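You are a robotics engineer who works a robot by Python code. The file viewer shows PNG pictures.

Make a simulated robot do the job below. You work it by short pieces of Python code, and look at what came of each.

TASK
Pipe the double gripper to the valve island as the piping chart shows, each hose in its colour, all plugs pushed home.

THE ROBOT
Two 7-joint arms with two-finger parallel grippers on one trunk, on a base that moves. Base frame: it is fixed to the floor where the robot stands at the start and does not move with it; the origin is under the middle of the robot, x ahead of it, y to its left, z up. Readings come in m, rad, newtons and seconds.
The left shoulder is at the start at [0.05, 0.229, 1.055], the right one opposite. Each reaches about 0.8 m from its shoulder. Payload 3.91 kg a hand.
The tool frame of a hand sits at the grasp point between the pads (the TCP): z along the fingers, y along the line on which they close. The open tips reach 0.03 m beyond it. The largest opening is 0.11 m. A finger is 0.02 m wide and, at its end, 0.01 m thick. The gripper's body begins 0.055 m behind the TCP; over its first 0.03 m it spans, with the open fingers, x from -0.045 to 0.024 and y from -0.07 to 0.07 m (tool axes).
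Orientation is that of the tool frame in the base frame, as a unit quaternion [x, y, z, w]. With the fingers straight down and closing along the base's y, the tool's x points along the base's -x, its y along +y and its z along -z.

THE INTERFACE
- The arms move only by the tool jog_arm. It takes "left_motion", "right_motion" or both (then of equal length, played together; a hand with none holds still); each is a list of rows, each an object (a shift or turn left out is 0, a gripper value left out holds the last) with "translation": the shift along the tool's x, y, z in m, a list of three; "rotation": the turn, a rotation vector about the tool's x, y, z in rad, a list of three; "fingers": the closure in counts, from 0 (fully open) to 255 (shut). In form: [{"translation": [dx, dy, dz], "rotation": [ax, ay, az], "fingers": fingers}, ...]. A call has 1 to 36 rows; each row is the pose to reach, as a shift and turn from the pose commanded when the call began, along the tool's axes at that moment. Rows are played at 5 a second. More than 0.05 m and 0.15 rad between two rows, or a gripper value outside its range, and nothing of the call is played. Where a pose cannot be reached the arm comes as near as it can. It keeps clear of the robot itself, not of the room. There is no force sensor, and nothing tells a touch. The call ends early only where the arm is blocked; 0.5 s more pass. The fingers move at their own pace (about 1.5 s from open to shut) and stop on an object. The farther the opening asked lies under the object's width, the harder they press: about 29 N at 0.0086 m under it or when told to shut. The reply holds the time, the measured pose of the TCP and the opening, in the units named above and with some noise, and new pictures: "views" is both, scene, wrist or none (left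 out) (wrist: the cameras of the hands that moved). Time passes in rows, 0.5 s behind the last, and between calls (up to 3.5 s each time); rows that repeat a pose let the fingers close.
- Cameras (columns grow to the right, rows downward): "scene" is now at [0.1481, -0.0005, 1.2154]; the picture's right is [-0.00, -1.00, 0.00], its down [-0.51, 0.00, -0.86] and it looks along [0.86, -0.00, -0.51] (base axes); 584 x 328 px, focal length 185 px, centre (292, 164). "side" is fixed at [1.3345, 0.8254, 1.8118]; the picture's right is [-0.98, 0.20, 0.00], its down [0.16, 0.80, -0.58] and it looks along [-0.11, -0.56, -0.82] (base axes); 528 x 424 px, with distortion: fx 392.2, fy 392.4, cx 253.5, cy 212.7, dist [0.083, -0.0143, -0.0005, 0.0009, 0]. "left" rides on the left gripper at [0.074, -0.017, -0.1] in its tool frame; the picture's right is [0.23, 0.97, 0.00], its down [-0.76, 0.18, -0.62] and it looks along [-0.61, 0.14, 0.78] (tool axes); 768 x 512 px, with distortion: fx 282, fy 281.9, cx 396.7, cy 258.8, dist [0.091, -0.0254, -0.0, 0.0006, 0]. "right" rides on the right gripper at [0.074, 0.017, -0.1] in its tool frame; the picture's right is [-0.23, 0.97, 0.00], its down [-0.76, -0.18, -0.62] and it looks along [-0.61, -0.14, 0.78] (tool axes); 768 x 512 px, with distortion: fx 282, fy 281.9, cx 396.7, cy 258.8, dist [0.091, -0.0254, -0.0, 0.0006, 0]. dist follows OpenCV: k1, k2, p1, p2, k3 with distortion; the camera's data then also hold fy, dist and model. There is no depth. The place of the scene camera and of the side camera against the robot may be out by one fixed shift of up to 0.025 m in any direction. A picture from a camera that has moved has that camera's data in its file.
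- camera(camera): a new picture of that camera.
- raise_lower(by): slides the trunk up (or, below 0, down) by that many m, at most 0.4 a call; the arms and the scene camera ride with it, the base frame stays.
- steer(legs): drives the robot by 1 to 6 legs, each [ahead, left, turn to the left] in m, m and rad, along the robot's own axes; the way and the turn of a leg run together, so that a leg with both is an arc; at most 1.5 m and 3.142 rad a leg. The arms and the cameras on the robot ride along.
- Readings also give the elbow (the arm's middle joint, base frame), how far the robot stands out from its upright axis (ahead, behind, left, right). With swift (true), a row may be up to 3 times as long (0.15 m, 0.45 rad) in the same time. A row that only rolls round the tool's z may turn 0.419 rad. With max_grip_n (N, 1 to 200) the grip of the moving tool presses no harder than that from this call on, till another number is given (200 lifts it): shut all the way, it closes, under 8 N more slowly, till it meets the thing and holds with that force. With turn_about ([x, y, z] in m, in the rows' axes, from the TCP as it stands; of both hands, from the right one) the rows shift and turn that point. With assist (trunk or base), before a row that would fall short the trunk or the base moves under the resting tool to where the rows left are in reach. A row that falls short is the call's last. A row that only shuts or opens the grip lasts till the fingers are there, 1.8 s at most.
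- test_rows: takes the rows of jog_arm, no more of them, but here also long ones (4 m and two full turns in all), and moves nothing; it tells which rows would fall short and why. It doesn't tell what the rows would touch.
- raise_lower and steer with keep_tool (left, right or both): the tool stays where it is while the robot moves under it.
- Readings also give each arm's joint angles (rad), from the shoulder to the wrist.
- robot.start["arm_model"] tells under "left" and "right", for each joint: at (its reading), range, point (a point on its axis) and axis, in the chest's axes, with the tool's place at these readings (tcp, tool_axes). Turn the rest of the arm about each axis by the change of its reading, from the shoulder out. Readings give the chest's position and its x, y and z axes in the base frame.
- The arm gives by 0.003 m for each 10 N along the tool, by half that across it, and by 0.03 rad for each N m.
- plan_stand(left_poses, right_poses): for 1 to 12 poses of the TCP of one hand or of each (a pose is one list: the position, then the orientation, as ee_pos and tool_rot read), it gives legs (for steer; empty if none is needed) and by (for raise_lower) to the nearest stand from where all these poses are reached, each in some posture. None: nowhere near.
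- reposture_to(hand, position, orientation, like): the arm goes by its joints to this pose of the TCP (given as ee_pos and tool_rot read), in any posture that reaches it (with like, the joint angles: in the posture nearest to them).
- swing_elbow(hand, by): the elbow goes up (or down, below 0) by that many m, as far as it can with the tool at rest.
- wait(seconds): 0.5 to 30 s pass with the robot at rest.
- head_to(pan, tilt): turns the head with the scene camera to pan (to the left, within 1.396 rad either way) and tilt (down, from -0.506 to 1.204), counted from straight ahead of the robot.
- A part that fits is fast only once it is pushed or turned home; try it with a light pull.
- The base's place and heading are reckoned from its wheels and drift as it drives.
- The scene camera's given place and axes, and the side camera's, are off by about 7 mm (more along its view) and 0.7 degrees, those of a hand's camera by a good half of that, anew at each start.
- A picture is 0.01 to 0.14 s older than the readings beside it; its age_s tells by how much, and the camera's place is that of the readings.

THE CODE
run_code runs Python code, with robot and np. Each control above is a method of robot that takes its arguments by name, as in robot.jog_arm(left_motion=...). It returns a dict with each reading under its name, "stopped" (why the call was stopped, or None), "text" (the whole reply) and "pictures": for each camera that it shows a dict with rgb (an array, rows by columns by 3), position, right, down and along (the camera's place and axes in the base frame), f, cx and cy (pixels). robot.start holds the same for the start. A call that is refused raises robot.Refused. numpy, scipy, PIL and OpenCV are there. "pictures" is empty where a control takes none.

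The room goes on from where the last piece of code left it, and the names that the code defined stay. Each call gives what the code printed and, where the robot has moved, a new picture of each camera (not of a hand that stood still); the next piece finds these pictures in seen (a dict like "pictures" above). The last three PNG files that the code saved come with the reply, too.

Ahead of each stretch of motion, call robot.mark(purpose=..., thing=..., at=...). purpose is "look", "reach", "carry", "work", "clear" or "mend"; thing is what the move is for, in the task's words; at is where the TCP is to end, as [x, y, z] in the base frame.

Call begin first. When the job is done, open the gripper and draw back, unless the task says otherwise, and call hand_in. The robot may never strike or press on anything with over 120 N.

Request:
begin()

```text
The code runs in /workdir/runs/start0.
t: 0.0
left_ee_pos: [0.314, 0.1592, 1.1146]
left_tool_rot: [0.0, 1.0, 0.0, 0.0]
left_opening: 0.1102
left_joint angles: [2.049, 0.737, -1.236, 1.969, 2.203, -1.988, 1.435]
left_elbow: [0.2612, 0.4234, 1.1719]
right_ee_pos: [0.3711, -0.1882, 1.1028]
right_tool_rot: [0.0, 1.0, 0.0, 0.001]
right_opening: 0.1099
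right_joint angles: [1.997, 0.78, -1.302, 1.84, -1.086, 2.011, -1.929]
right_elbow: [0.2608, -0.4341, 1.1566]
trunk travel left (down, up): [-0.275, 0.228]
robot x, y, heading: [-0.0012, 0.0015, 0.003]
stands out: [0.416, 0.295, 0.49, 0.5]
chest position: [0.0003, -0.0003, 1.0549]
chest axes: [[1.0, 0.0, 0.0], [0.0, 1.0, 0.0], [0.0, 0.0, 1.0]]
head pan, tilt: [-0.003, 0.531]
at 0 s; pictures: scene, right, left, side
```

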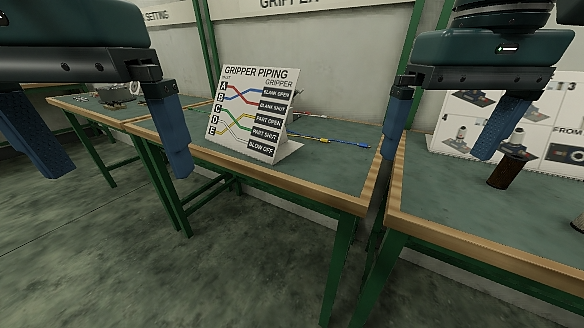

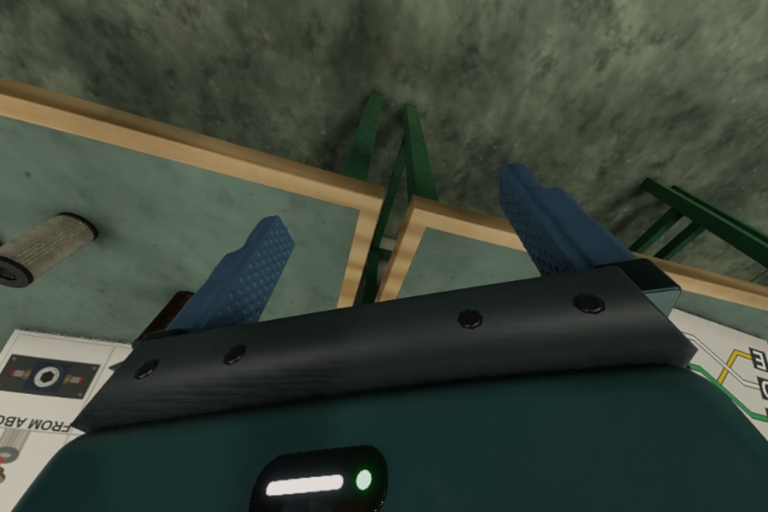

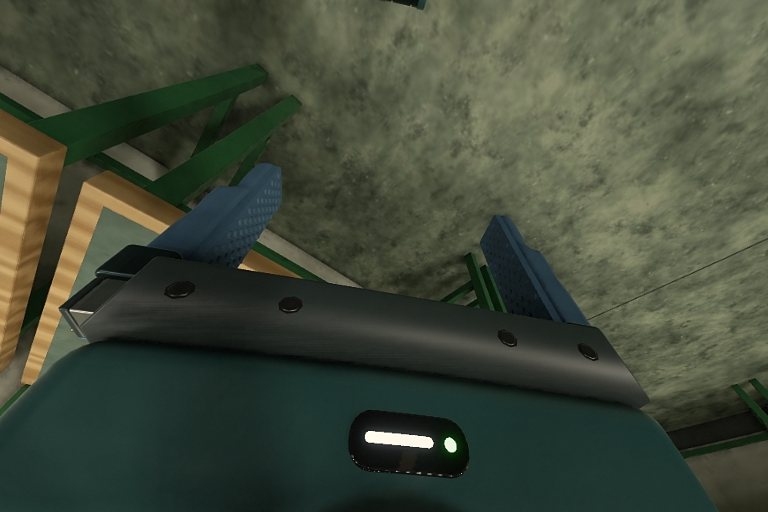

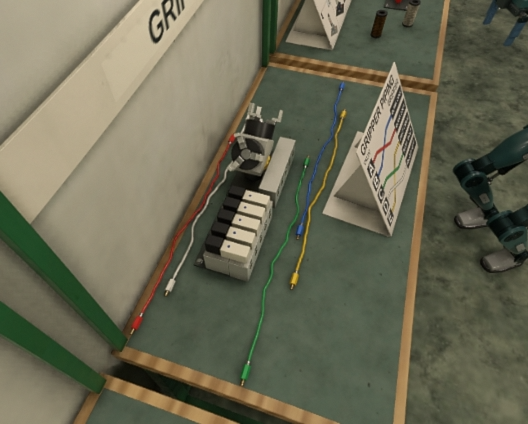

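```python
import cv2, json
from PIL import Image
s=robot.start
print(s.keys())
for k,v in s.items():
    if k not in('pictures','text'): print(k,v)
for k,p in s['pictures'].items():
    print(k,{a:b for a,b in p.items() if a!='rgb'})
def up(p,box,k,name):
    im=p['rgb'] if isinstance(p,dict) else p
    x0,y0,x1,y1=box
    Image.fromarray(im[y0:y1,x0:x1]).resize((int((x1-x0)*k),int((y1-y0)*k)),Image.LANCZOS).save(name)
up(s['pictures']['scene'],(180,50,400,200),6,'a.png')
up(s['pictures']['side'],(100,50,450,424),3.5,'b.png')
```

```text
dict_keys(['stopped', 'text', 't', 'left_ee_pos', 'left_tool_rot', 'left_opening', 'left_joint angles', 'left_elbow', 'right_ee_pos', 'right_tool_rot', 'right_opening', 'right_joint angles', 'right_elbow', 'trunk travel left (down, up)', 'robot x, y, heading', 'stands out', 'chest position', 'chest axes', 'head pan, tilt', 'pictures', 'arm_model'])
stopped None
t 0.0
left_ee_pos [0.314, 0.1592, 1.1146]
left_tool_rot [0.0, 1.0, 0.0, 0.0]
left_opening 0.1102
left_joint angles [2.049, 0.737, -1.236, 1.969, 2.203, -1.988, 1.435]
left_elbow [0.2612, 0.4234, 1.1719]
right_ee_pos [0.3711, -0.1882, 1.1028]
right_tool_rot [0.0, 1.0, 0.0, 0.001]
right_opening 0.1099
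right_joint angles [1.997, 0.78, -1.302, 1.84, -1.086, 2.011, -1.929]
right_elbow [0.2608, -0.4341, 1.1566]
trunk travel left (down, up) [-0.275, 0.228]
robot x, y, heading [-0.0012, 0.0015, 0.003]
stands out [0.416, 0.295, 0.49, 0.5]
chest position [0.0003, -0.0003, 1.0549]
chest axes [[1.0, 0.0, 0.0], [0.0, 1.0, 0.0], [0.0, 0.0, 1.0]]
head pan, tilt [-0.003, 0.531]
arm_model {'left': {'at': [2.04867, 0.73618, -1.23639, 1.96908, 2.20313, -1.98776, 1.43466], 'range': [[-1.15192, 2.96706], [-0.40143, 2.56563], [-2.56563, 2.56563], [0.03491, 2.51327], [-2.86234, 2.86234], [-2.00713, 2.00713], [-3.00197, 3.00197]], 'point': [[0.05, 0.1646, 0.0], [0.05, 0.229, 0.0], [0.1112, 0.2915, 0.0317], [0.2622, 0.4232, 0.1173], [0.2895, 0.3432, 0.167], [0.315, 0.1585, 0.2498], [0.315, 0.1584, 0.1948]], 'axis': [[0.0, -1.0, 0.0], [-0.46, 0.0, 0.8879], [-0.658, -0.6715, -0.3408], [0.6302, -0.2432, -0.7374], [-0.1249, 0.9056, -0.4054], [-0.9906, -0.1366, 0.0], [0.0, 0.0004, 1.0]], 'slides': [False, False, False, False, False, False, False], 'tcp': [0.315, 0.1584, 0.0598], 'tool_axes': [[-1.0, -0.0008, 0.0], [-0.0008, 1.0, -0.0004], [0.0, -0.0004, -1.0]]}, 'right': {'at': [1.99753, 0.77929, -1.30219, 1.83923, -1.08525, 2.00992, -1.92876], 'range': [[-1.15192, 2.96706], [-0.40143, 2.56563], [-2.56563, 2.56563], [0.03491, 2.51327], [-2.86234, 2.86234], [-2.00713, 2.00713], [-3.00197, 3.00197]], 'point': [[0.05, -0.1646, 0.0], [0.05, -0.229, 0.0], [0.1102, -0.2944, 0.0274], [0.2609, -0.4331, 0.1017], [0.3065, -0.3617, 0.151], [0.3712, -0.1888, 0.2378], [0.3712, -0.1887, 0.1828]], 'axis': [[0.0, -1.0, 0.0], [0.4139, 0.0, -0.9103], [0.6476, -0.7028, 0.2944], [-0.5688, -0.1888, 0.8005], [0.3171, 0.8477, 0.4253], [-0.9366, 0.3503, 0.0001], [-0.0001, 0.0002, -1.0]], 'slides': [False, False, False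, False, False, False, False], 'tcp': [0.3712, -0.1887, 0.0478], 'tool_axes': [[-1.0, 0.0, 0.0001], [0.0, 1.0, 0.0002], [-0.0001, 0.0002, -1.0]]}}
scene {'position': array([ 1.4810e-01, -5.0000e-04,  1.2154e+00]), 'right': array([-0.0041, -1.    ,  0.    ]), 'down': array([-0.5068,  0.0021, -0.8621]), 'along': array([ 0.8621, -0.0035, -0.5068]), 'f': 184.7, 'cx': 292.0, 'cy': 164.0, 'age_s': 0.055}
right {'position': array([ 0.2973, -0.172 ,  1.2032]), 'right': array([ 2.256e-01,  9.742e-01, -1.000e-04]), 'down': array([ 0.7626, -0.1765,  0.6223]), 'along': array([ 0.6063, -0.1406, -0.7828]), 'f': 282.0, 'cx': 396.7, 'cy': 258.8, 'fy': 281.9, 'dist': array([ 0.091 , -0.0254, -0.    ,  0.0006,  0.    ]), 'model': 'radial', 'age_s': 0.05}
left {'position': array([0.2412, 0.1403, 1.2168]), 'right': array([-0.2269,  0.974 , -0.0015]), 'down': array([0.7612, 0.1783, 0.6236]), 'along': array([ 0.6075,  0.1403, -0.7818]), 'f': 282.0, 'cx': 396.7, 'cy': 258.8, 'fy': 281.9, 'dist': array([ 0.091 , -0.0254, -0.    ,  0.0006,  0.    ]), 'model': 'radial', 'age_s': 0.046}
side {'position': array([1.3345, 0.8254, 1.8118]), 'right': array([-0.9805,  0.1964,  0.    ]), 'down': array([ 0.1606,  0.8018, -0.5755]), 'along': array([-0.113 , -0.5643, -0.8178]), 'f': 392.2, 'cx': 253.5, 'cy': 212.7, 'fy': 392.4, 'dist': array([ 0.083 , -0.0143, -0.0005,  0.0009,  0.    ]), 'model': 'radial', 'age_s': 0.102}
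at 0 s; pictures: a.png, b.png
```

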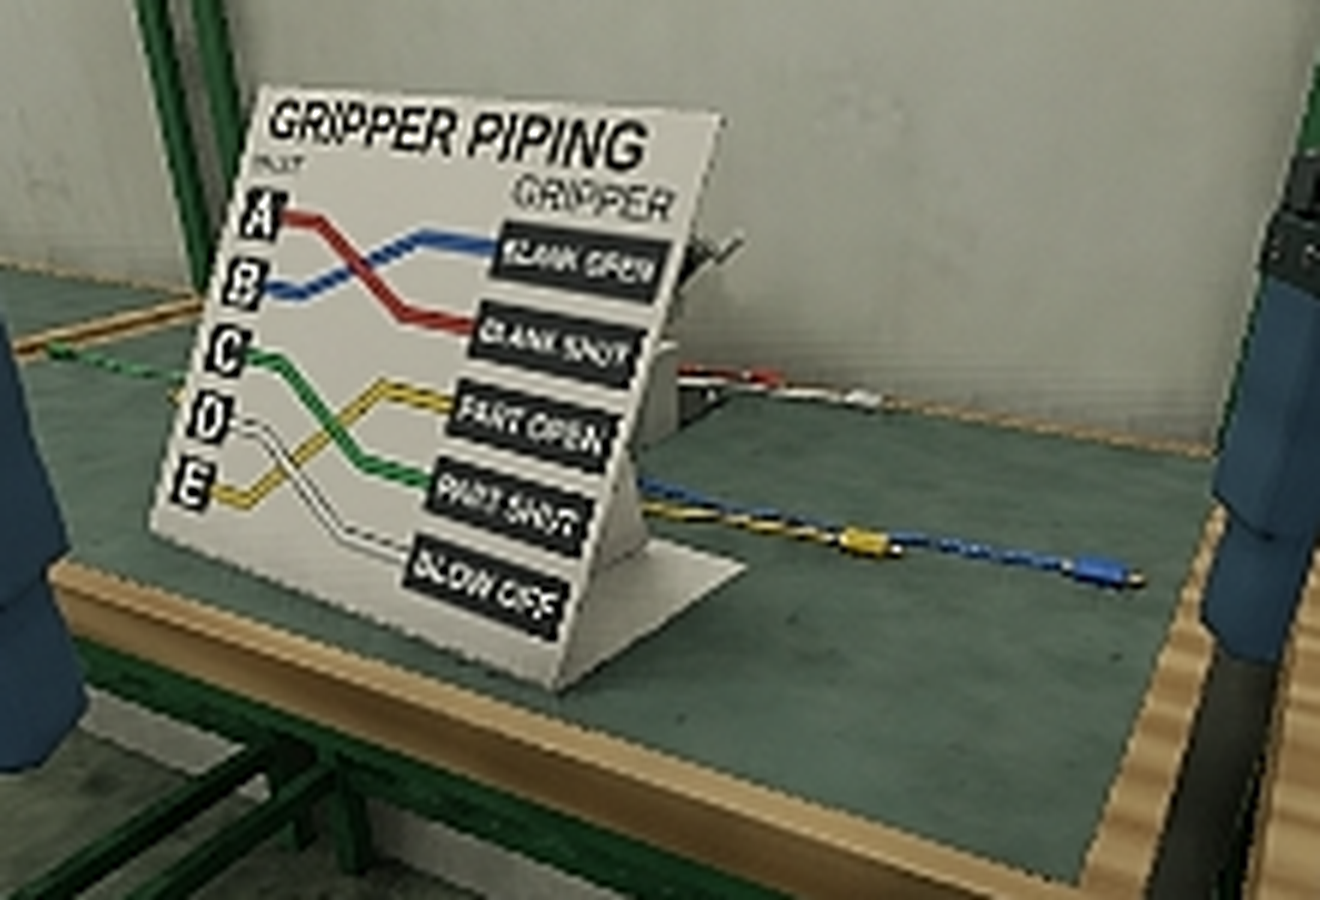

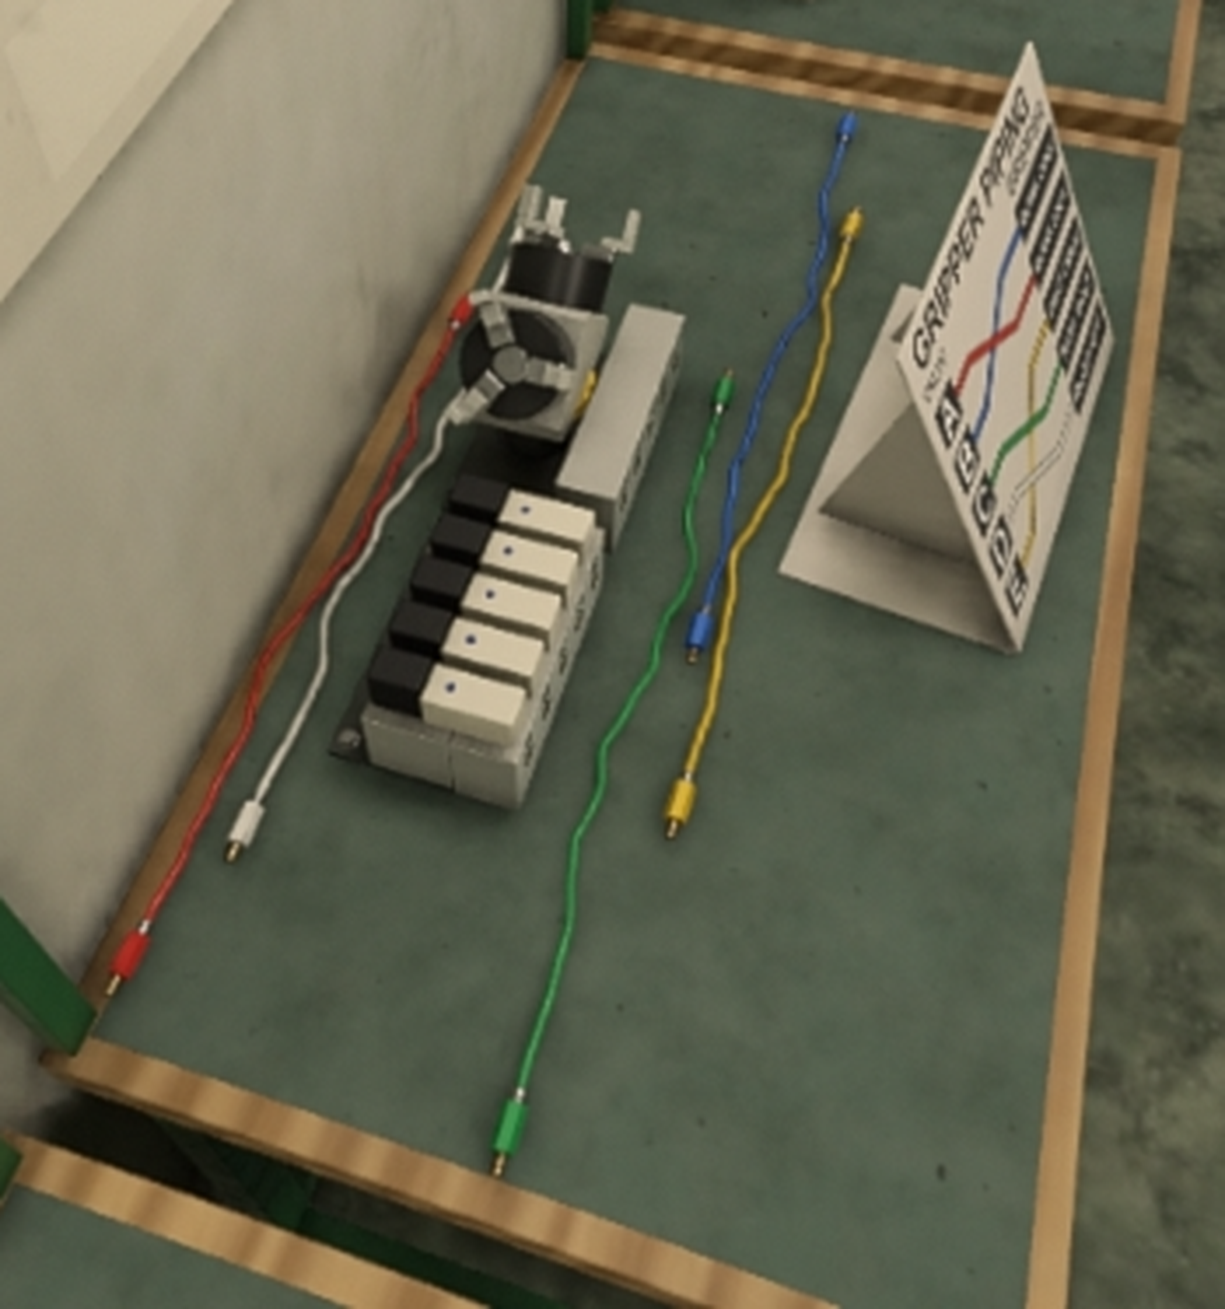

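```python
from scipy.spatial.transform import Rotation as Rot
np.set_printoptions(precision=4,suppress=True,linewidth=150)
def K(p): return np.array([[p['f'],0,p['cx']],[0,p.get('fy',p['f']),p['cy']],[0,0,1.]])
def D(p): return np.array(p.get('dist',np.zeros(5)),float)
def Rc(p): return np.array([p['right'],p['down'],p['along']]).T
def ray(p,u,v):
    n=cv2.undistortPointsIter(np.array([[[u,v]]],float),K(p),D(p),None,None,(3,100,1e-9))[0,0]
    d=Rc(p)@np.array([n[0],n[1],1]); return np.array(p['position']),d/np.linalg.norm(d)
def proj(p,X):
    X=np.atleast_2d(np.array(X,float)); c=(X-p['position'])@Rc(p)
    uv,_=cv2.projectPoints(c,np.zeros(3),np.zeros(3),K(p),D(p)); return uv[:,0]
def onz(p,u,v,z):
    o,d=ray(p,u,v); return o+d*(z-o[2])/d[2]
def tri(*obs):
    A=np.zeros((3,3));b=np.zeros(3);rs=[]
    for p,u,v in obs:
        o,d=ray(p,u,v);M=np.eye(3)-np.outer(d,d);A+=M;b+=M@o;rs.append((o,M))
    X=np.linalg.solve(A,b); return X,[round(float(np.linalg.norm(M@(X-o))),4) for o,M in rs]
S0=s['pictures']['scene'];D0=s['pictures']['side']
a=lambda x,y:(S0,180+x/6-.5+0,50+y/6-.5)
b=lambda x,y:(D0,100+x/3.5-.5,50+y/3.5-.5)
for n,p,q in [('blue R',(1100,572),(847,127)),('yel R',(865,541),(851,224)),('green L',(65,352),(510,1127)),('chart TR',(722,115),(1031,42)),('chart TL',(262,88),(897,345)),('chart BL',(152,527),(1018,652)),('chart BR',(556,690),(1113,342)),('foot R',(745,567),(902,285)),('red R',(765,378),(462,310))]:
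    print(n,*tri(a(*p),b(*q)))
up(S0,(0,0,584,328),2.5,'a.png')
up(D0,(0,0,528,424),2.5,'b.png')
```

```text
blue R [ 0.7958 -0.2737  0.9175] [0.0023, 0.0023]
yel R [ 0.84  -0.13   0.921] [0.0017, 0.0017]
green L [1.3097 0.6203 0.9351] [0.0025, 0.0025]
chart TR [ 0.7852 -0.0245  1.1769] [0.0043, 0.0043]
chart TL [0.9952 0.2715 1.1863] [0.0023, 0.0023]
chart BL [0.8711 0.3576 0.9215] [0.0027, 0.0027]
chart BR [0.6603 0.0611 0.9127] [0.0002, 0.0002]
foot R [ 0.8165 -0.0483  0.9131] [0.0012, 0.0012]
red R [ 1.224  -0.0891  0.9265] [0.0042, 0.0042]
at 0 s; pictures: a.png, b.png
```

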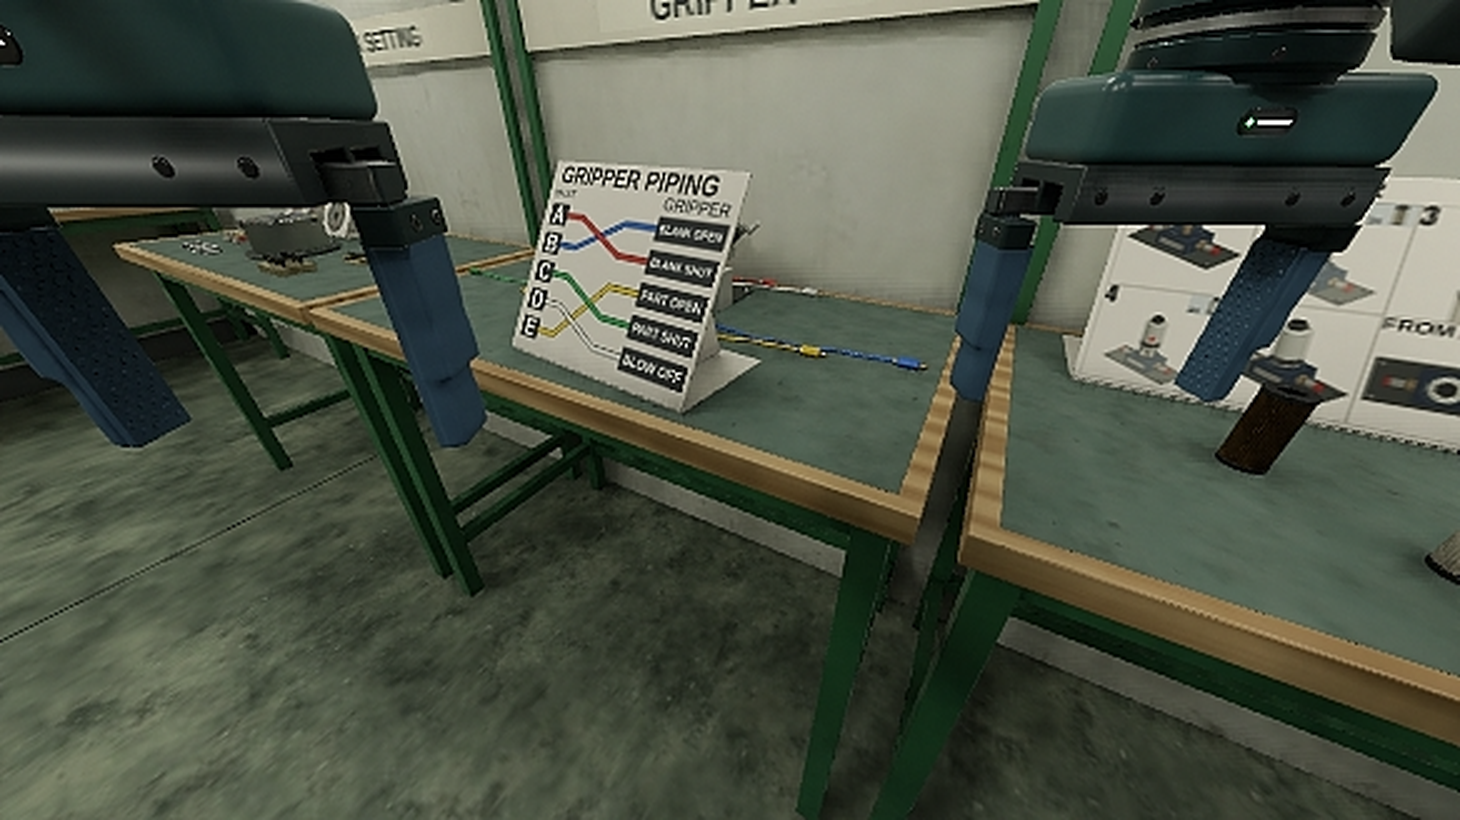

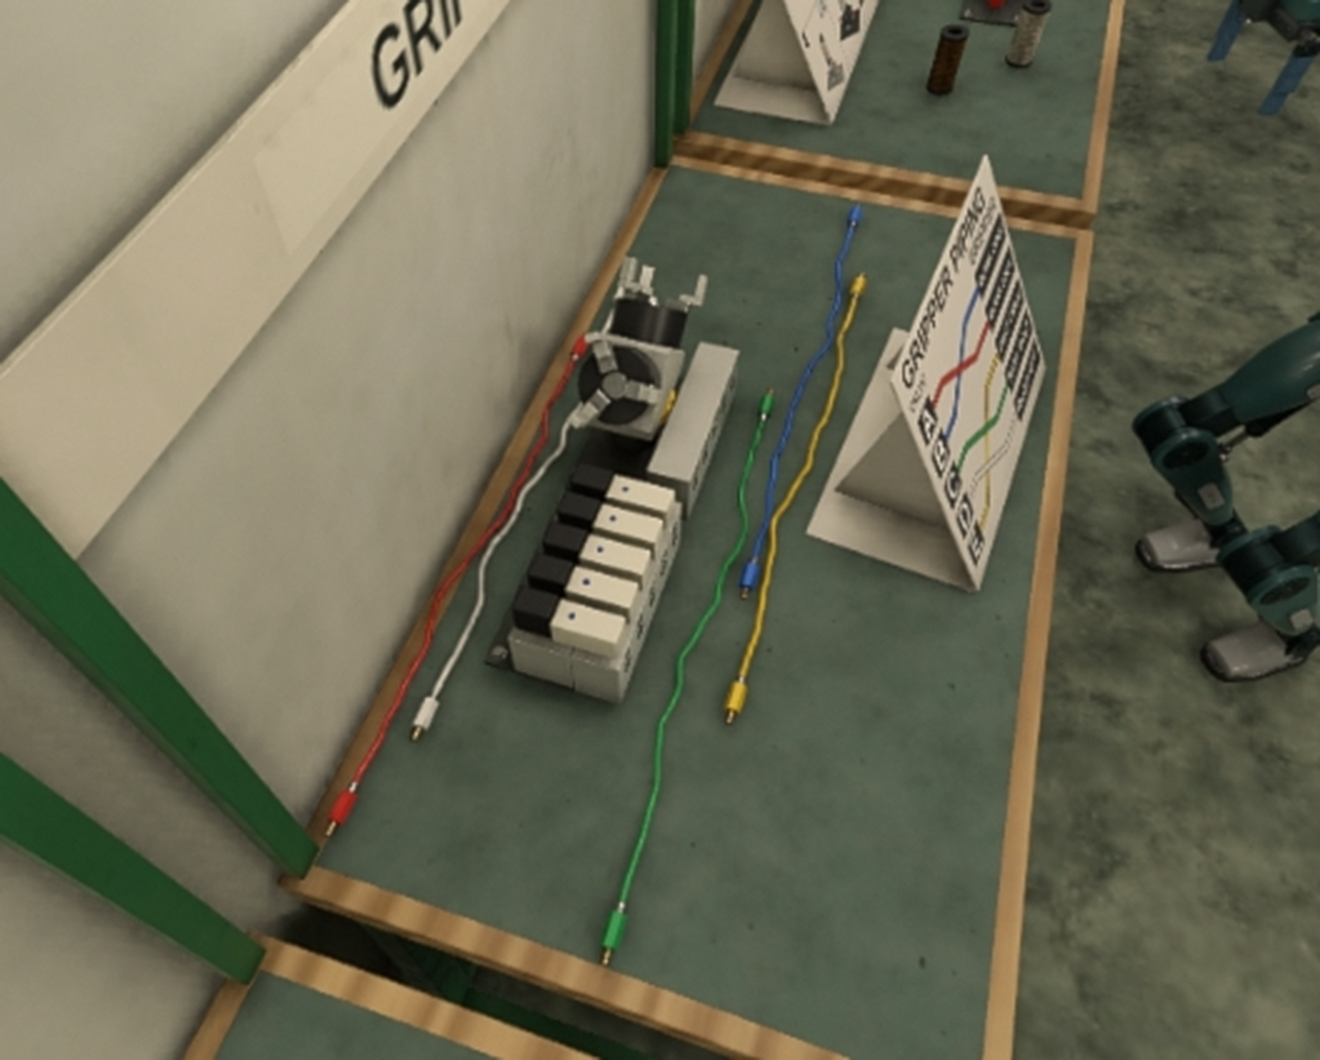

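```python
b2=lambda x,y:(D0,x/2.5-.5,y/2.5-.5)
ZT=0.915
pts={'FR':(1091,232),'Ffar':(1012,1055),'BR':(658,168),'BL':(283,878),'Ledge':(840,1055)}
P={k:onz(*b2(*v),ZT) for k,v in pts.items()}
for k in P: print(k,P[k])
e=P['Ffar']-P['FR']; print(np.degrees(np.arctan2(e[1],e[0])))
e=P['BL']-P['BR']; print(np.degrees(np.arctan2(e[1],e[0])))
e=P['BR']-P['FR']; print(np.degrees(np.arctan2(e[1],e[0])),np.linalg.norm(e))
th=np.radians(-35.0)
U=np.array([np.cos(th),np.sin(th),0]);V=np.array([-np.sin(th),np.cos(th),0]);W=np.array([0,0,1.])
B=np.array([U,V,W]).T
for k in P: print(k,P[k]@B)
def rect(p,O,ex,ey,nx,ny,res):
    xs,ys=np.meshgrid(np.arange(nx)*res,np.arange(ny)*res)
    X=O+xs[...,None]*ex+ys[...,None]*ey
    uv=proj(p,X.reshape(-1,3)).reshape(ny,nx,2).astype(np.float32)
    return cv2.remap(p['rgb'],uv[...,0],uv[...,1],cv2.INTER_CUBIC)
def topmap(p,z,u0,u1,v0,v1,res,name,grid=0.1):
    im=rect(p,B@np.array([u1,v1,z]),-V,-U,int((v1-v0)/res),int((u1-u0)/res),res)
    for u in np.arange(np.ceil(u0/grid)*grid,u1,grid):
        y=int((u1-u)/res);cv2.line(im,(0,y),(12,y),(255,255,0),1);cv2.putText(im,'%.2f'%u,(14,y+4),0,.45,(255,255,0),1)
    for v in np.arange(np.ceil(v0/grid)*grid,v1,grid):
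        x=int((v1-v)/res);cv2.line(im,(x,0),(x,12),(255,255,0),1);cv2.putText(im,'%.2f'%v,(x-15,26),0,.45,(255,255,0),1)
    Image.fromarray(im).save(name)
topmap(D0,ZT+.005,0.35,1.25,0.05,1.45,0.001,'a.png')
```

```text
FR [ 0.4926 -0.1683  0.915 ]
Ffar [1.0165 0.7632 0.915 ]
BR [ 1.0464 -0.4391  0.915 ]
BL [1.5889 0.5108 0.915 ]
Ledge [1.1503 0.739  0.915 ]
60.644505965549705
60.27457352917631
-26.063123257247284 0.6165034654176789
FR [0.5001 0.1447 0.915 ]
Ffar [0.3949 1.2082 0.915 ]
BR [1.1091 0.2405 0.915 ]
BL [1.0085 1.3298 0.915 ]
Ledge [0.5184 1.2651 0.915 ]
at 0 s; pictures: a.png
```

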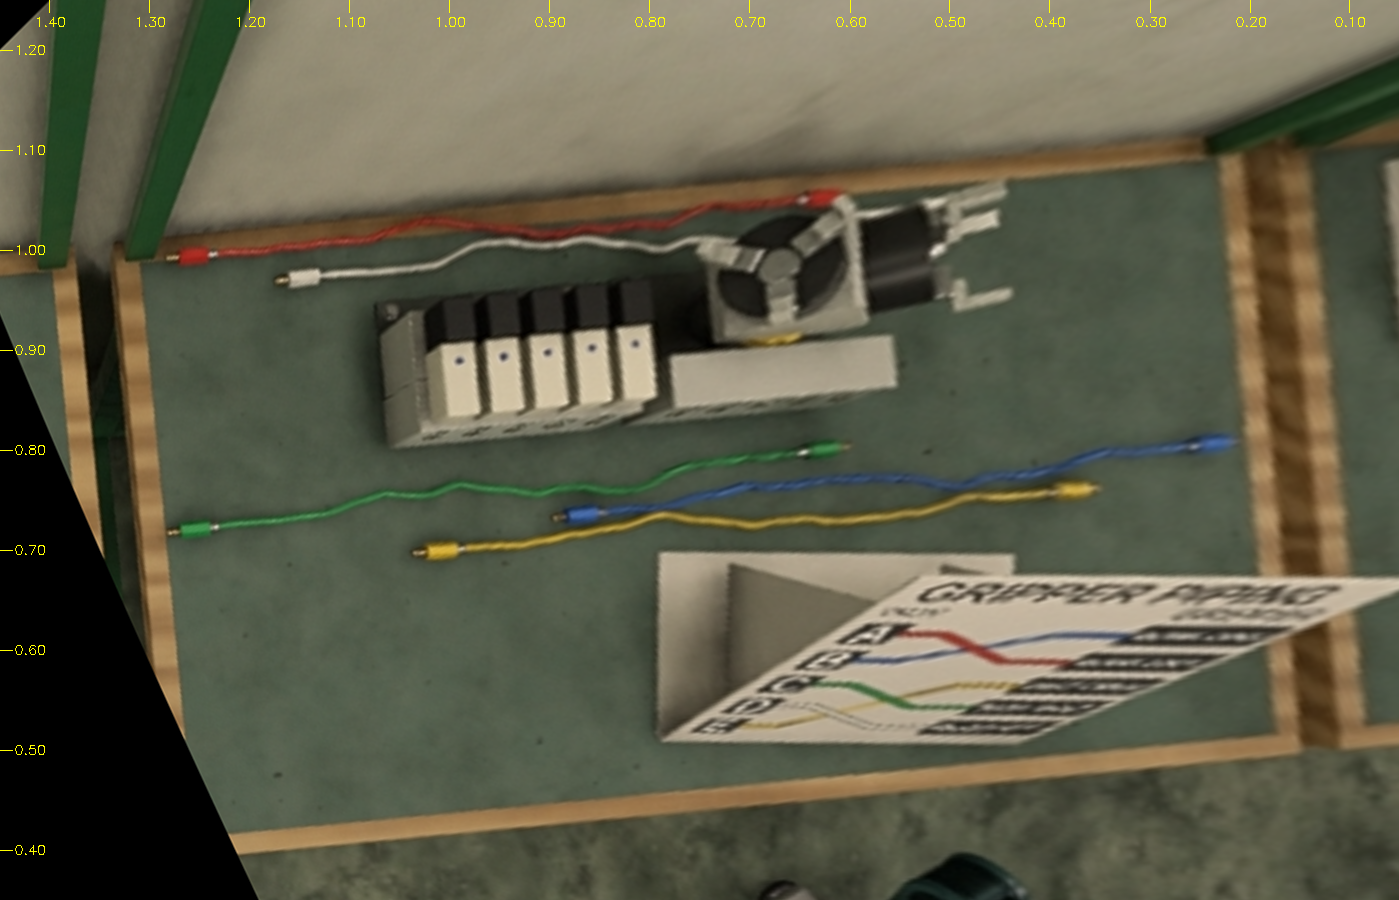

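```python
th=np.radians(-29.5)
U=np.array([np.cos(th),np.sin(th),0]);V=np.array([-np.sin(th),np.cos(th),0]);W=np.array([0,0,1.])
B=np.array([U,V,W]).T
def cam(n,k=1):
    ps=[robot.camera(camera=n) for i in range(k)]
    p=dict(ps[-1]['pictures'][n]); 
    if k>1: p['rgb']=np.mean([q['pictures'][n]['rgb'] for q in ps],0).round().astype(np.uint8)
    return p
D1=cam('side',4)
topmap(D1,ZT+.005,0.4,1.2,0.05,1.3,0.0009,'a.png')
up(D1,(180,90,320,300),6,'b.png')
print(robot.camera(camera='side')['text'])
```

```text
taken
at 0 s; pictures: a.png, b.png
```

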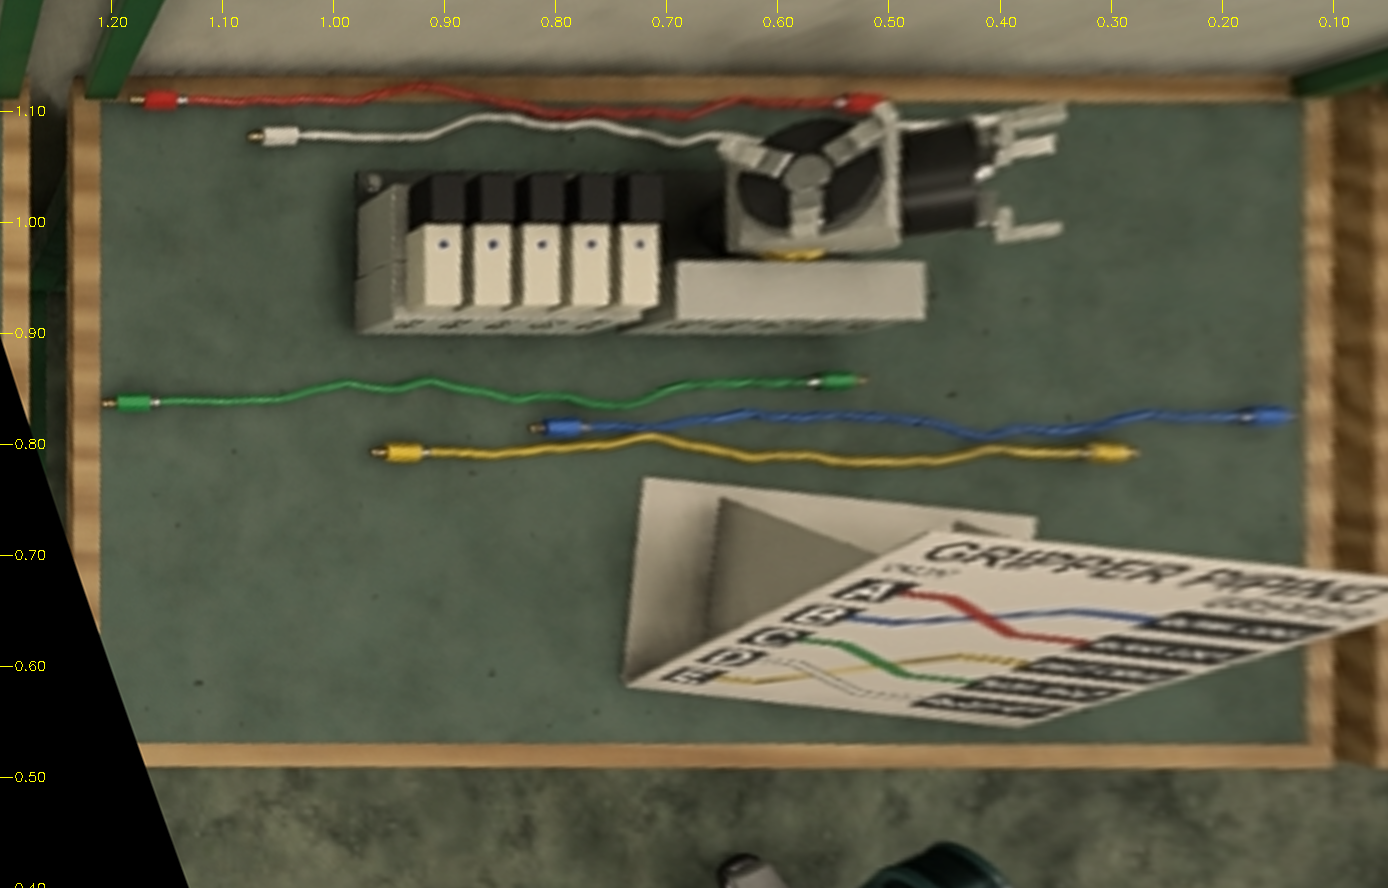

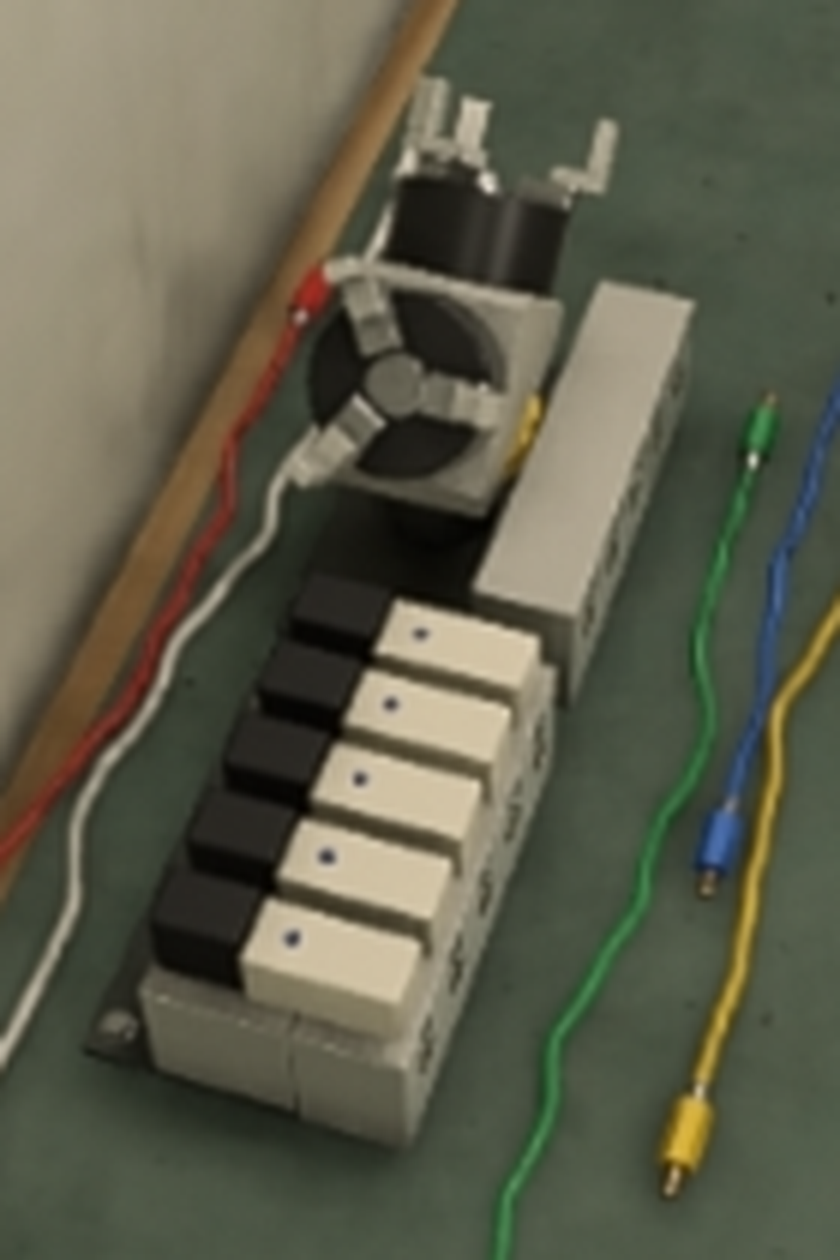

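```python
s2=lambda x,y:(S0,x/2.5-.5,y/2.5-.5)
for q in [(605,490),(700,532),(830,590),(1000,645),(1100,690)]:
    print('wall foot',onz(*s2(*q),0)@B)
for q in [(475,595),(810,818),(598,488),(442,575)]:
    print('leg foot',onz(*s2(*q),0)@B)
for q in [(1140,545),(1205,660),(1215,535),(1290,660),(1150,570)]:
    print('robot foot',onz(*b2(*q),0.03))
def Rtool(yaw,pitch=0,roll=0):
    # bench frame. yaw: direction of tool -x from +u (deg); pitch>0: fingers lean forward (toward -x); roll about tool x
    R0=np.array([[-1,0,0],[0,1,0],[0,0,-1.]]).T
    return Rot.from_euler('z',yaw,degrees=True).as_matrix()@Rot.from_euler('y',-pitch,degrees=True).as_matrix()@Rot.from_euler('x',roll,degrees=True).as_matrix()@R0
def pose(p,R): return list(map(float,B@np.array(p)))+list(map(float,Rot.from_matrix(B@R).as_quat()))
print(Rtool(90,0,-20)[:,2],Rtool(0,20)[:,2])
def showplan(r):
    print({k:v for k,v in r.items() if k not in('pictures',)})
for nm,p,R in [('red v',(1.11,1.155,0.947),Rtool(90)),('red t20',(1.10,1.155,0.947),Rtool(90,0,-20)),('white',(1.078,1.047,0.947),Rtool(90)),('port',(0.87,0.55,0.98),Rtool(0))]:
    try:
        r=robot.plan_stand(left_poses=[pose(p,R)]);print(nm);showplan(r)
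    except Exception as e: print(nm,e)
```

```text
wall foot [1.1385 1.2208 0.    ]
wall foot [1.1306 0.7625 0.    ]
wall foot [1.1203 0.2735 0.    ]
wall foot [ 1.1764 -0.2003  0.    ]
wall foot [ 1.1651 -0.4301  0.    ]
leg foot [0.5651 1.2266 0.    ]
leg foot [0.5572 0.1248 0.    ]
leg foot [1.134  1.2541 0.    ]
leg foot [0.5615 1.389  0.    ]
robot foot [ 0.0266 -0.1588  0.03  ]
robot foot [0.0391 0.121  0.03  ]
robot foot [-0.1386 -0.1525  0.03  ]
robot foot [-0.1186  0.1507  0.03  ]
robot foot [ 0.0375 -0.0955  0.03  ]
[ 0.342  -0.     -0.9397] [ 0.342   0.     -0.9397]
red v
{'stopped': None, 'text': 'legs: None\nby: None', 'legs': None, 'by': None}
red t20
{'stopped': None, 'text': 'legs: [[0.675, 0.6, 0.0], [0.0, 0.0, -1.571]]\nby: 0.0', 'legs': [[0.675, 0.6, 0.0], [0.0, 0.0, -1.571]], 'by': 0.0}
white
{'stopped': None, 'text': 'legs: [[0.675, 0.6, 0.0], [0.0, 0.0, -1.571]]\nby: 0.1', 'legs': [[0.675, 0.6, 0.0], [0.0, 0.0, -1.571]], 'by': 0.1}
port
{'stopped': None, 'text': 'legs: [[0.375, 0.15, 0.0], [0.0, 0.0, -1.047]]\nby: 0.0', 'legs': [[0.375, 0.15, 0.0], [0.0, 0.0, -1.047]], 'by': 0.0}
at 0 s; pictures: scene, side
```

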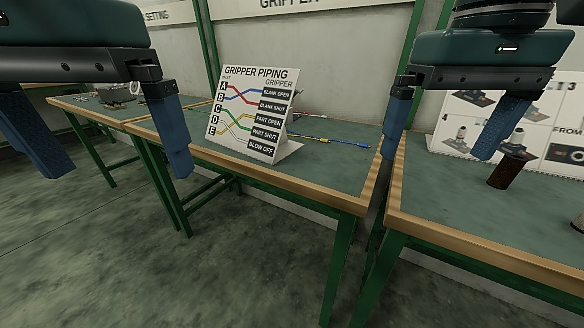

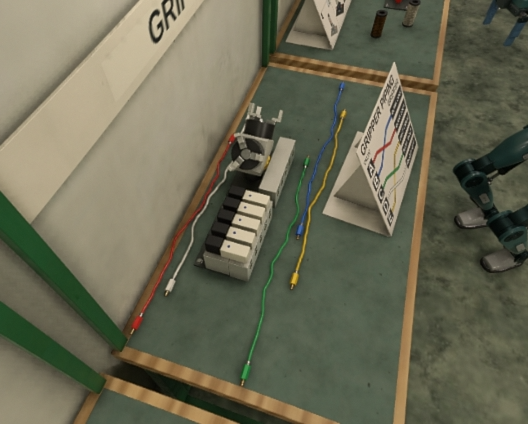

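```python
from scipy.optimize import least_squares
AM=s['arm_model']
def fk(q,h='left'):
    m=AM[h];R=np.eye(3);t=np.zeros(3);pts=[]
    for i in range(7):
        p=np.array(m['point'][i]);ax=np.array(m['axis'][i]);ax=ax/np.linalg.norm(ax)
        pts.append(R@p+t)
        Ri=Rot.from_rotvec(ax*(q[i]-m['at'][i])).as_matrix()
        t=R@(p-Ri@p)+t;R=R@Ri
    return R@np.array(m['tcp'])+t,R@np.array(m['tool_axes']).T,np.array(pts)
_,_,pp=fk(AM['left']['at'])
print(np.linalg.norm(pp[3]-pp[1]),np.linalg.norm(pp[5]-pp[3]))
q=np.array(AM['left']['at']);
for e in (0.035,0.3,0.6,1.0):
    q[3]=e;_,_,pp=fk(q);print(e,np.linalg.norm(pp[5]-pp[1]))
import time
t0=time.time()
for p,R in [((1.09,1.155,0.947),Rtool(90,0,-30)),((1.1,0.6,0.947),Rtool(0,45)),((1.02,0.7,1.0),Rtool(0)),((1.06,0.7,1.0),Rtool(0)),((1.09,0.7,1.05),Rtool(0))]:
    for hand in ('left_poses','right_poses'):
        r=robot.plan_stand(**{hand:[pose(p,R)]})
        if r['legs']:
            L=np.array(r['legs']).sum(0);print(p,hand,(np.array([L[0],L[1],0])@B)[:2],np.degrees(L[2]-th),r['by'])
        else: print(p,hand,r['legs'])
for v in (0.5,0.7,0.9):
  for u in (0.9,0.95,1.0):
    r=robot.plan_stand(left_poses=[pose((u,v+.2,1.0),Rtool(0))],right_poses=[pose((u,v-.2,1.0),Rtool(0))])
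    if r['legs']:
        L=np.array(r['legs']).sum(0);print(u,v,(np.array([L[0],L[1],0])@B)[:2],np.degrees(L[2]-th),r['by'])
    else: print(u,v,None)
print(time.time()-t0)
```

```text
0.3106473402429192 0.30068285617906454
0.035 0.6106243984621108
0.3 0.6091528246694405
0.6 0.5946120110949016
1.0 0.5545579957275273
(1.09, 1.155, 0.947) left_poses [0.292  0.8546] -60.51166961505232 0.0
(1.09, 1.155, 0.947) right_poses [0.3573 0.8915] 89.4886811501972 -0.1
(1.1, 0.6, 0.947) left_poses [0.2809 0.4174] -60.51166961505232 0.0
(1.1, 0.6, 0.947) right_poses [0.2723 0.5849] 59.52298846485513 0.0
(1.02, 0.7, 1.0) left_poses [0.2723 0.5849] -60.51166961505232 0.1
(1.02, 0.7, 1.0) right_poses [0.3092 0.5196] 89.4886811501972 0.1
(1.06, 0.7, 1.0) left_poses [0.2723 0.5849] -60.51166961505232 0.1
(1.06, 0.7, 1.0) right_poses [0.3092 0.5196] 89.4886811501972 0.1
(1.09, 0.7, 1.05) left_poses None
(1.09, 0.7, 1.05) right_poses [0.3092 0.5196] 89.4886811501972 0.2
0.9 0.5 [0.3745 0.5566] -0.522988464855135 0.1
0.95 0.5 [0.3745 0.5566] -0.522988464855135 0.1
1.0 0.5 None
0.9 0.7 [0.3659 0.724 ] -0.522988464855135 0.1
0.95 0.7 [0.3659 0.724 ] -0.522988464855135 0.1
1.0 0.7 None
0.9 0.9 [0.3573 0.8915] -0.522988464855135 0.1
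0.95 0.9 [0.3573 0.8915] -0.522988464855135 0.1
1.0 0.9 None
3.475935459136963
at 0 s; pictures: scene, side
```

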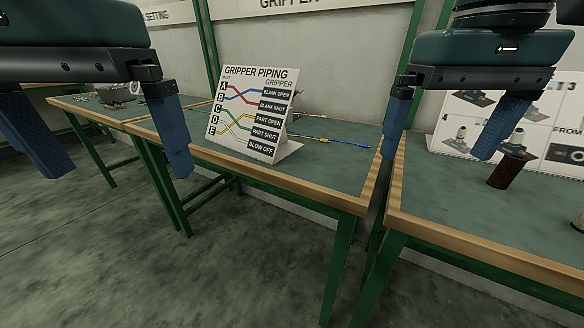

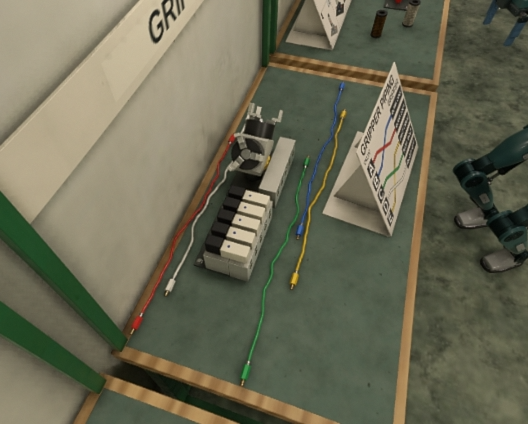

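```python
r=robot.test_rows(left_motion=[{'translation':[-0.1,0.1,0],'rotation':[0,0,0.5]}]);print(r)
def fkf(q,h='left'):
    m=AMn[h];R=np.eye(3);t=np.zeros(3);pts=np.zeros((7,3));axs=np.zeros((7,3))
    for i in range(7):
        p=m['p'][i];pts[i]=R@p+t;axs[i]=R@m['a'][i]
        d=q[i]-m['at'][i];Kk=m['K'][i];Ri=np.eye(3)+np.sin(d)*Kk+(1-np.cos(d))*Kk@Kk
        t=R@(p-Ri@p)+t;R=R@Ri
    return R@m['tcp']+t,R@m['R'],pts,axs
def sk(a): return np.array([[0,-a[2],a[1]],[a[2],0,-a[0]],[-a[1],a[0],0]])
AMn={}
for h in AM:
    m=AM[h];A=np.array(m['axis']);A/=np.linalg.norm(A,axis=1)[:,None]
    AMn[h]=dict(p=np.array(m['point']),a=A,K=[sk(x) for x in A],at=np.array(m['at']),tcp=np.array(m['tcp']),R=Rot.from_matrix(np.array(m['tool_axes']).T).as_matrix(),rng=np.array(m['range']))
def ik(p,R,q0,h='left',ez=None,it=80):
    q=np.array(q0,float);rng=AMn[h]['rng']
    for k in range(it):
        x,Rx,pts,axs=fkf(q,h)
        e=np.r_[p-x,0.3*Rot.from_matrix(R@Rx.T).as_rotvec()]
        J=np.vstack([np.cross(axs,x-pts).T,0.3*axs.T])
        if ez is not None:
            Je=np.zeros(7);Je[:3]=np.cross(axs[:3],pts[3]-pts[:3])[:,2]
            J=np.vstack([J,0.1*Je]);e=np.r_[e,0.1*(ez-pts[3][2])]
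        if np.linalg.norm(e)<1e-5:break
        dq=J.T@np.linalg.solve(J@J.T+1e-4*np.eye(len(e)),e)
        dq*=min(1,0.25/np.abs(dq).max());q=np.clip(q+dq,rng[:,0]+.01,rng[:,1]-.01)
    x,Rx,pts,axs=fkf(q,h)
    return q,np.linalg.norm(p-x)+0.3*Rot.from_matrix(R@Rx.T).magnitude(),pts
CH={k:np.array(v)@B for k,v in dict(TR=[0.7852,-0.0245,1.1769],TL=[0.9952,0.2715,1.1863],BL=[0.8711,0.3576,0.9215],BR=[0.6603,0.0611,0.9127]).items()}
print(CH)
g=np.linspace(0,1,25)
chart=np.array([(CH['BL']*(1-a_)+CH['BR']*a_)*(1-b_)+(CH['TL']*(1-a_)+CH['TR']*a_)*b_ for a_ in g for b_ in g])
def segd(P,a_,b_):
    d=b_-a_;t=np.clip((P-a_)@d/(d@d),0,1);return np.linalg.norm(P-a_-t[:,None]*d,axis=1).min()
poses={'greenL':((.837,1.18,.947),Rtool(90)),'blueL':((.815,.795,.947),Rtool(90)),'yelL':((.792,.937,.947),Rtool(90)),'greenR':((.856,.545,.947),Rtool(-90)),'R.45':((.80,.45,.947),Rtool(-90)),'R.3':((.80,.30,.947),Rtool(-90)),
'A':((.885,.94,.975),Rtool(0)),'E':((.885,.76,.975),Rtool(0)),'g1':((.885,.70,.975),Rtool(0)),'g5':((.885,.53,.975),Rtool(0)),'g5pre':((.84,.53,.975),Rtool(0)),'whiteL':((1.072,1.047,.947),Rtool(90,0,-15)),'redL':((1.097,1.155,.945),Rtool(90,0,-30))}
def evalstand(u0,v0,hd,dz,names=None):
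    Rb=Rot.from_euler('z',hd,degrees=True).as_matrix();c=np.array([u0,v0,1.055+dz])
    print('stand',u0,v0,hd,dz)
    for n,(p,R) in poses.items():
        if names and n not in names: continue
        out=[]
        for ez in (-0.1,0,0.08):
            q,e,pts=ik((np.array(p)-c)@Rb,Rb.T@R,[1.5,0.6,-1.2,1.2,1.5,-1.5,1.0],ez=ez)
            w=pts@Rb.T+c
            out.append('e%.3f ez%.2f cl%.3f j4 %.2f j6 %.2f j7 %.2f'%(e,pts[3][2],min(segd(chart,w[3],w[5]),segd(chart,w[1],w[3])),q[3],q[5],q[6]))
        print('%7s'%n,' | '.join(out))
evalstand(.30,.80,-45,.12)
evalstand(.31,.68,-35,.15)
```

```text
{'stopped': None, 'text': 'every row is in reach', 'every row is in reach': '', 'pictures': {}}
{'TR': array([0.6955, 0.3653, 1.1769]), 'TL': array([0.7325, 0.7264, 1.1863]), 'BL': array([0.5821, 0.7402, 0.9215]), 'BR': array([0.5446, 0.3783, 0.9127])}
stand 0.3 0.8 -45 0.12
 greenL e0.000 ez-0.10 cl0.278 j4 1.73 j6 -1.80 j7 1.76 | e0.000 ez0.00 cl0.278 j4 1.73 j6 -1.44 j7 1.82 | e0.000 ez0.08 cl0.278 j4 1.73 j6 -1.15 j7 1.78
  blueL e0.000 ez-0.10 cl0.118 j4 2.07 j6 -1.80 j7 2.98 | e0.012 ez-0.00 cl0.118 j4 2.07 j6 -1.45 j7 2.99 | e0.098 ez0.07 cl0.097 j4 2.08 j6 -1.21 j7 2.99
   yelL e0.000 ez-0.10 cl0.223 j4 2.26 j6 -1.79 j7 2.65 | e0.000 ez0.00 cl0.223 j4 2.26 j6 -1.45 j7 2.70 | e0.000 ez0.08 cl0.223 j4 2.26 j6 -1.16 j7 2.71
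 greenR e0.000 ez-0.10 cl0.104 j4 1.21 j6 -1.81 j7 -0.22 | e0.000 ez-0.00 cl0.087 j4 1.21 j6 -1.44 j7 -0.14 | e0.000 ez0.08 cl0.074 j4 1.21 j6 -1.13 j7 -0.24
   R.45 e0.000 ez-0.10 cl0.029 j4 0.91 j6 -1.82 j7 -0.23 | e0.000 ez-0.00 cl0.023 j4 0.91 j6 -1.44 j7 -0.11 | e0.006 ez0.08 cl0.034 j4 0.91 j6 -1.12 j7 -0.30
    R.3 e0.099 ez-0.05 cl0.004 j4 0.34 j6 -1.59 j7 -0.43 | e0.101 ez-0.05 cl0.004 j4 0.33 j6 -1.57 j7 -0.37 | e0.153 ez0.01 cl0.002 j4 0.33 j6 -1.28 j7 -0.39
      A e0.000 ez-0.10 cl0.263 j4 1.90 j6 -1.89 j7 0.89 | e0.000 ez0.00 cl0.263 j4 1.90 j6 -1.54 j7 0.94 | e0.000 ez0.08 cl0.263 j4 1.90 j6 -1.25 j7 0.91
      E e0.000 ez-0.10 cl0.156 j4 1.75 j6 -1.89 j7 1.24 | e0.000 ez-0.00 cl0.156 j4 1.75 j6 -1.54 j7 1.30 | e0.000 ez0.08 cl0.155 j4 1.75 j6 -1.25 j7 1.26
     g1 e0.000 ez-0.10 cl0.141 j4 1.62 j6 -1.90 j7 1.29 | e0.000 ez-0.00 cl0.141 j4 1.62 j6 -1.54 j7 1.36 | e0.000 ez0.08 cl0.136 j4 1.62 j6 -1.25 j7 1.32
     g5 e0.000 ez-0.10 cl0.084 j4 1.00 j6 -1.92 j7 1.15 | e0.000 ez-0.00 cl0.081 j4 1.00 j6 -1.54 j7 1.30 | e0.000 ez0.08 cl0.077 j4 1.00 j6 -1.23 j7 1.19
  g5pre e0.000 ez-0.10 cl0.090 j4 1.21 j6 -1.91 j7 1.37 | e0.000 ez-0.00 cl0.076 j4 1.21 j6 -1.54 j7 1.48 | e0.000 ez0.08 cl0.074 j4 1.21 j6 -1.24 j7 1.40
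 whiteL e0.000 ez-0.10 cl0.273 j4 1.10 j6 -1.54 j7 1.81 | e0.000 ez-0.00 cl0.278 j4 1.10 j6 -1.19 j7 1.93 | e0.094 ez0.01 cl0.278 j4 1.10 j6 -1.16 j7 1.93
   redL e0.002 ez-0.10 cl0.278 j4 0.97 j6 -1.20 j7 1.56 | e0.000 ez0.00 cl0.278 j4 0.97 j6 -0.82 j7 1.66 | e0.000 ez0.08 cl0.278 j4 0.97 j6 -0.50 j7 1.23
stand 0.31 0.68 -35 0.15
 greenL e0.000 ez-0.10 cl0.251 j4 1.38 j6 -1.70 j7 1.45 | e0.000 ez0.00 cl0.251 j4 1.38 j6 -1.34 j7 1.51 | e0.000 ez0.08 cl0.251 j4 1.38 j6 -1.02 j7 1.42
  blueL e0.000 ez-0.10 cl0.118 j4 2.08 j6 -1.70 j7 2.72 | e0.000 ez-0.00 cl0.118 j4 2.08 j6 -1.35 j7 2.80 | e0.210 ez0.03 cl0.107 j4 2.14 j6 -1.29 j7 2.81
   yelL e0.000 ez-0.10 cl0.223 j4 2.12 j6 -1.70 j7 2.31 | e0.000 ez0.00 cl0.223 j4 2.12 j6 -1.35 j7 2.38 | e0.000 ez0.08 cl0.223 j4 2.13 j6 -1.05 j7 2.39
 greenR e0.000 ez-0.10 cl0.096 j4 1.47 j6 -1.70 j7 -0.21 | e0.000 ez-0.00 cl0.082 j4 1.47 j6 -1.34 j7 -0.15 | e0.000 ez0.08 cl0.089 j4 1.47 j6 -1.03 j7 -0.23
   R.45 e0.000 ez-0.10 cl0.036 j4 1.32 j6 -1.70 j7 -0.07 | e0.000 ez-0.00 cl0.034 j4 1.32 j6 -1.34 j7 -0.01 | e0.000 ez0.08 cl0.065 j4 1.32 j6 -1.02 j7 -0.12
    R.3 e0.029 ez-0.06 cl0.004 j4 0.29 j6 -1.59 j7 -0.52 | e0.035 ez-0.01 cl0.006 j4 0.29 j6 -1.32 j7 -0.45 | e0.073 ez0.00 cl0.006 j4 0.38 j6 -1.27 j7 -0.45
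      A e0.008 ez-0.10 cl0.247 j4 1.77 j6 -1.79 j7 0.61 | e0.000 ez0.00 cl0.251 j4 1.77 j6 -1.44 j7 0.66 | e0.000 ez0.08 cl0.251 j4 1.77 j6 -1.14 j7 0.63
      E e0.000 ez-0.10 cl0.150 j4 1.79 j6 -1.79 j7 1.06 | e0.000 ez-0.00 cl0.150 j4 1.79 j6 -1.44 j7 1.11 | e0.023 ez0.08 cl0.146 j4 1.79 j6 -1.15 j7 1.09
     g1 e0.000 ez-0.10 cl0.130 j4 1.72 j6 -1.79 j7 1.16 | e0.000 ez-0.00 cl0.129 j4 1.72 j6 -1.44 j7 1.22 | e0.000 ez0.08 cl0.126 j4 1.72 j6 -1.14 j7 1.18
     g5 e0.000 ez-0.10 cl0.082 j4 1.30 j6 -1.80 j7 1.25 | e0.000 ez-0.00 cl0.084 j4 1.30 j6 -1.43 j7 1.32 | e0.000 ez0.08 cl0.099 j4 1.30 j6 -1.13 j7 1.23
  g5pre e0.000 ez-0.10 cl0.086 j4 1.50 j6 -1.80 j7 1.41 | e0.000 ez-0.00 cl0.075 j4 1.50 j6 -1.44 j7 1.48 | e0.000 ez0.08 cl0.090 j4 1.50 j6 -1.14 j7 1.42
 whiteL e0.000 ez-0.10 cl0.212 j4 0.73 j6 -1.44 j7 1.47 | e0.000 ez-0.00 cl0.230 j4 0.73 j6 -1.03 j7 1.55 | e0.172 ez0.04 cl0.231 j4 0.78 j6 -0.93 j7 1.48
   redL e0.006 ez-0.06 cl0.215 j4 0.21 j6 -1.03 j7 1.01 | e0.012 ez-0.04 cl0.218 j4 0.21 j6 -0.87 j7 0.94 | e0.026 ez-0.03 cl0.221 j4 0.30 j6 -0.82 j7 0.94
at 0 s; pictures: scene, side
```

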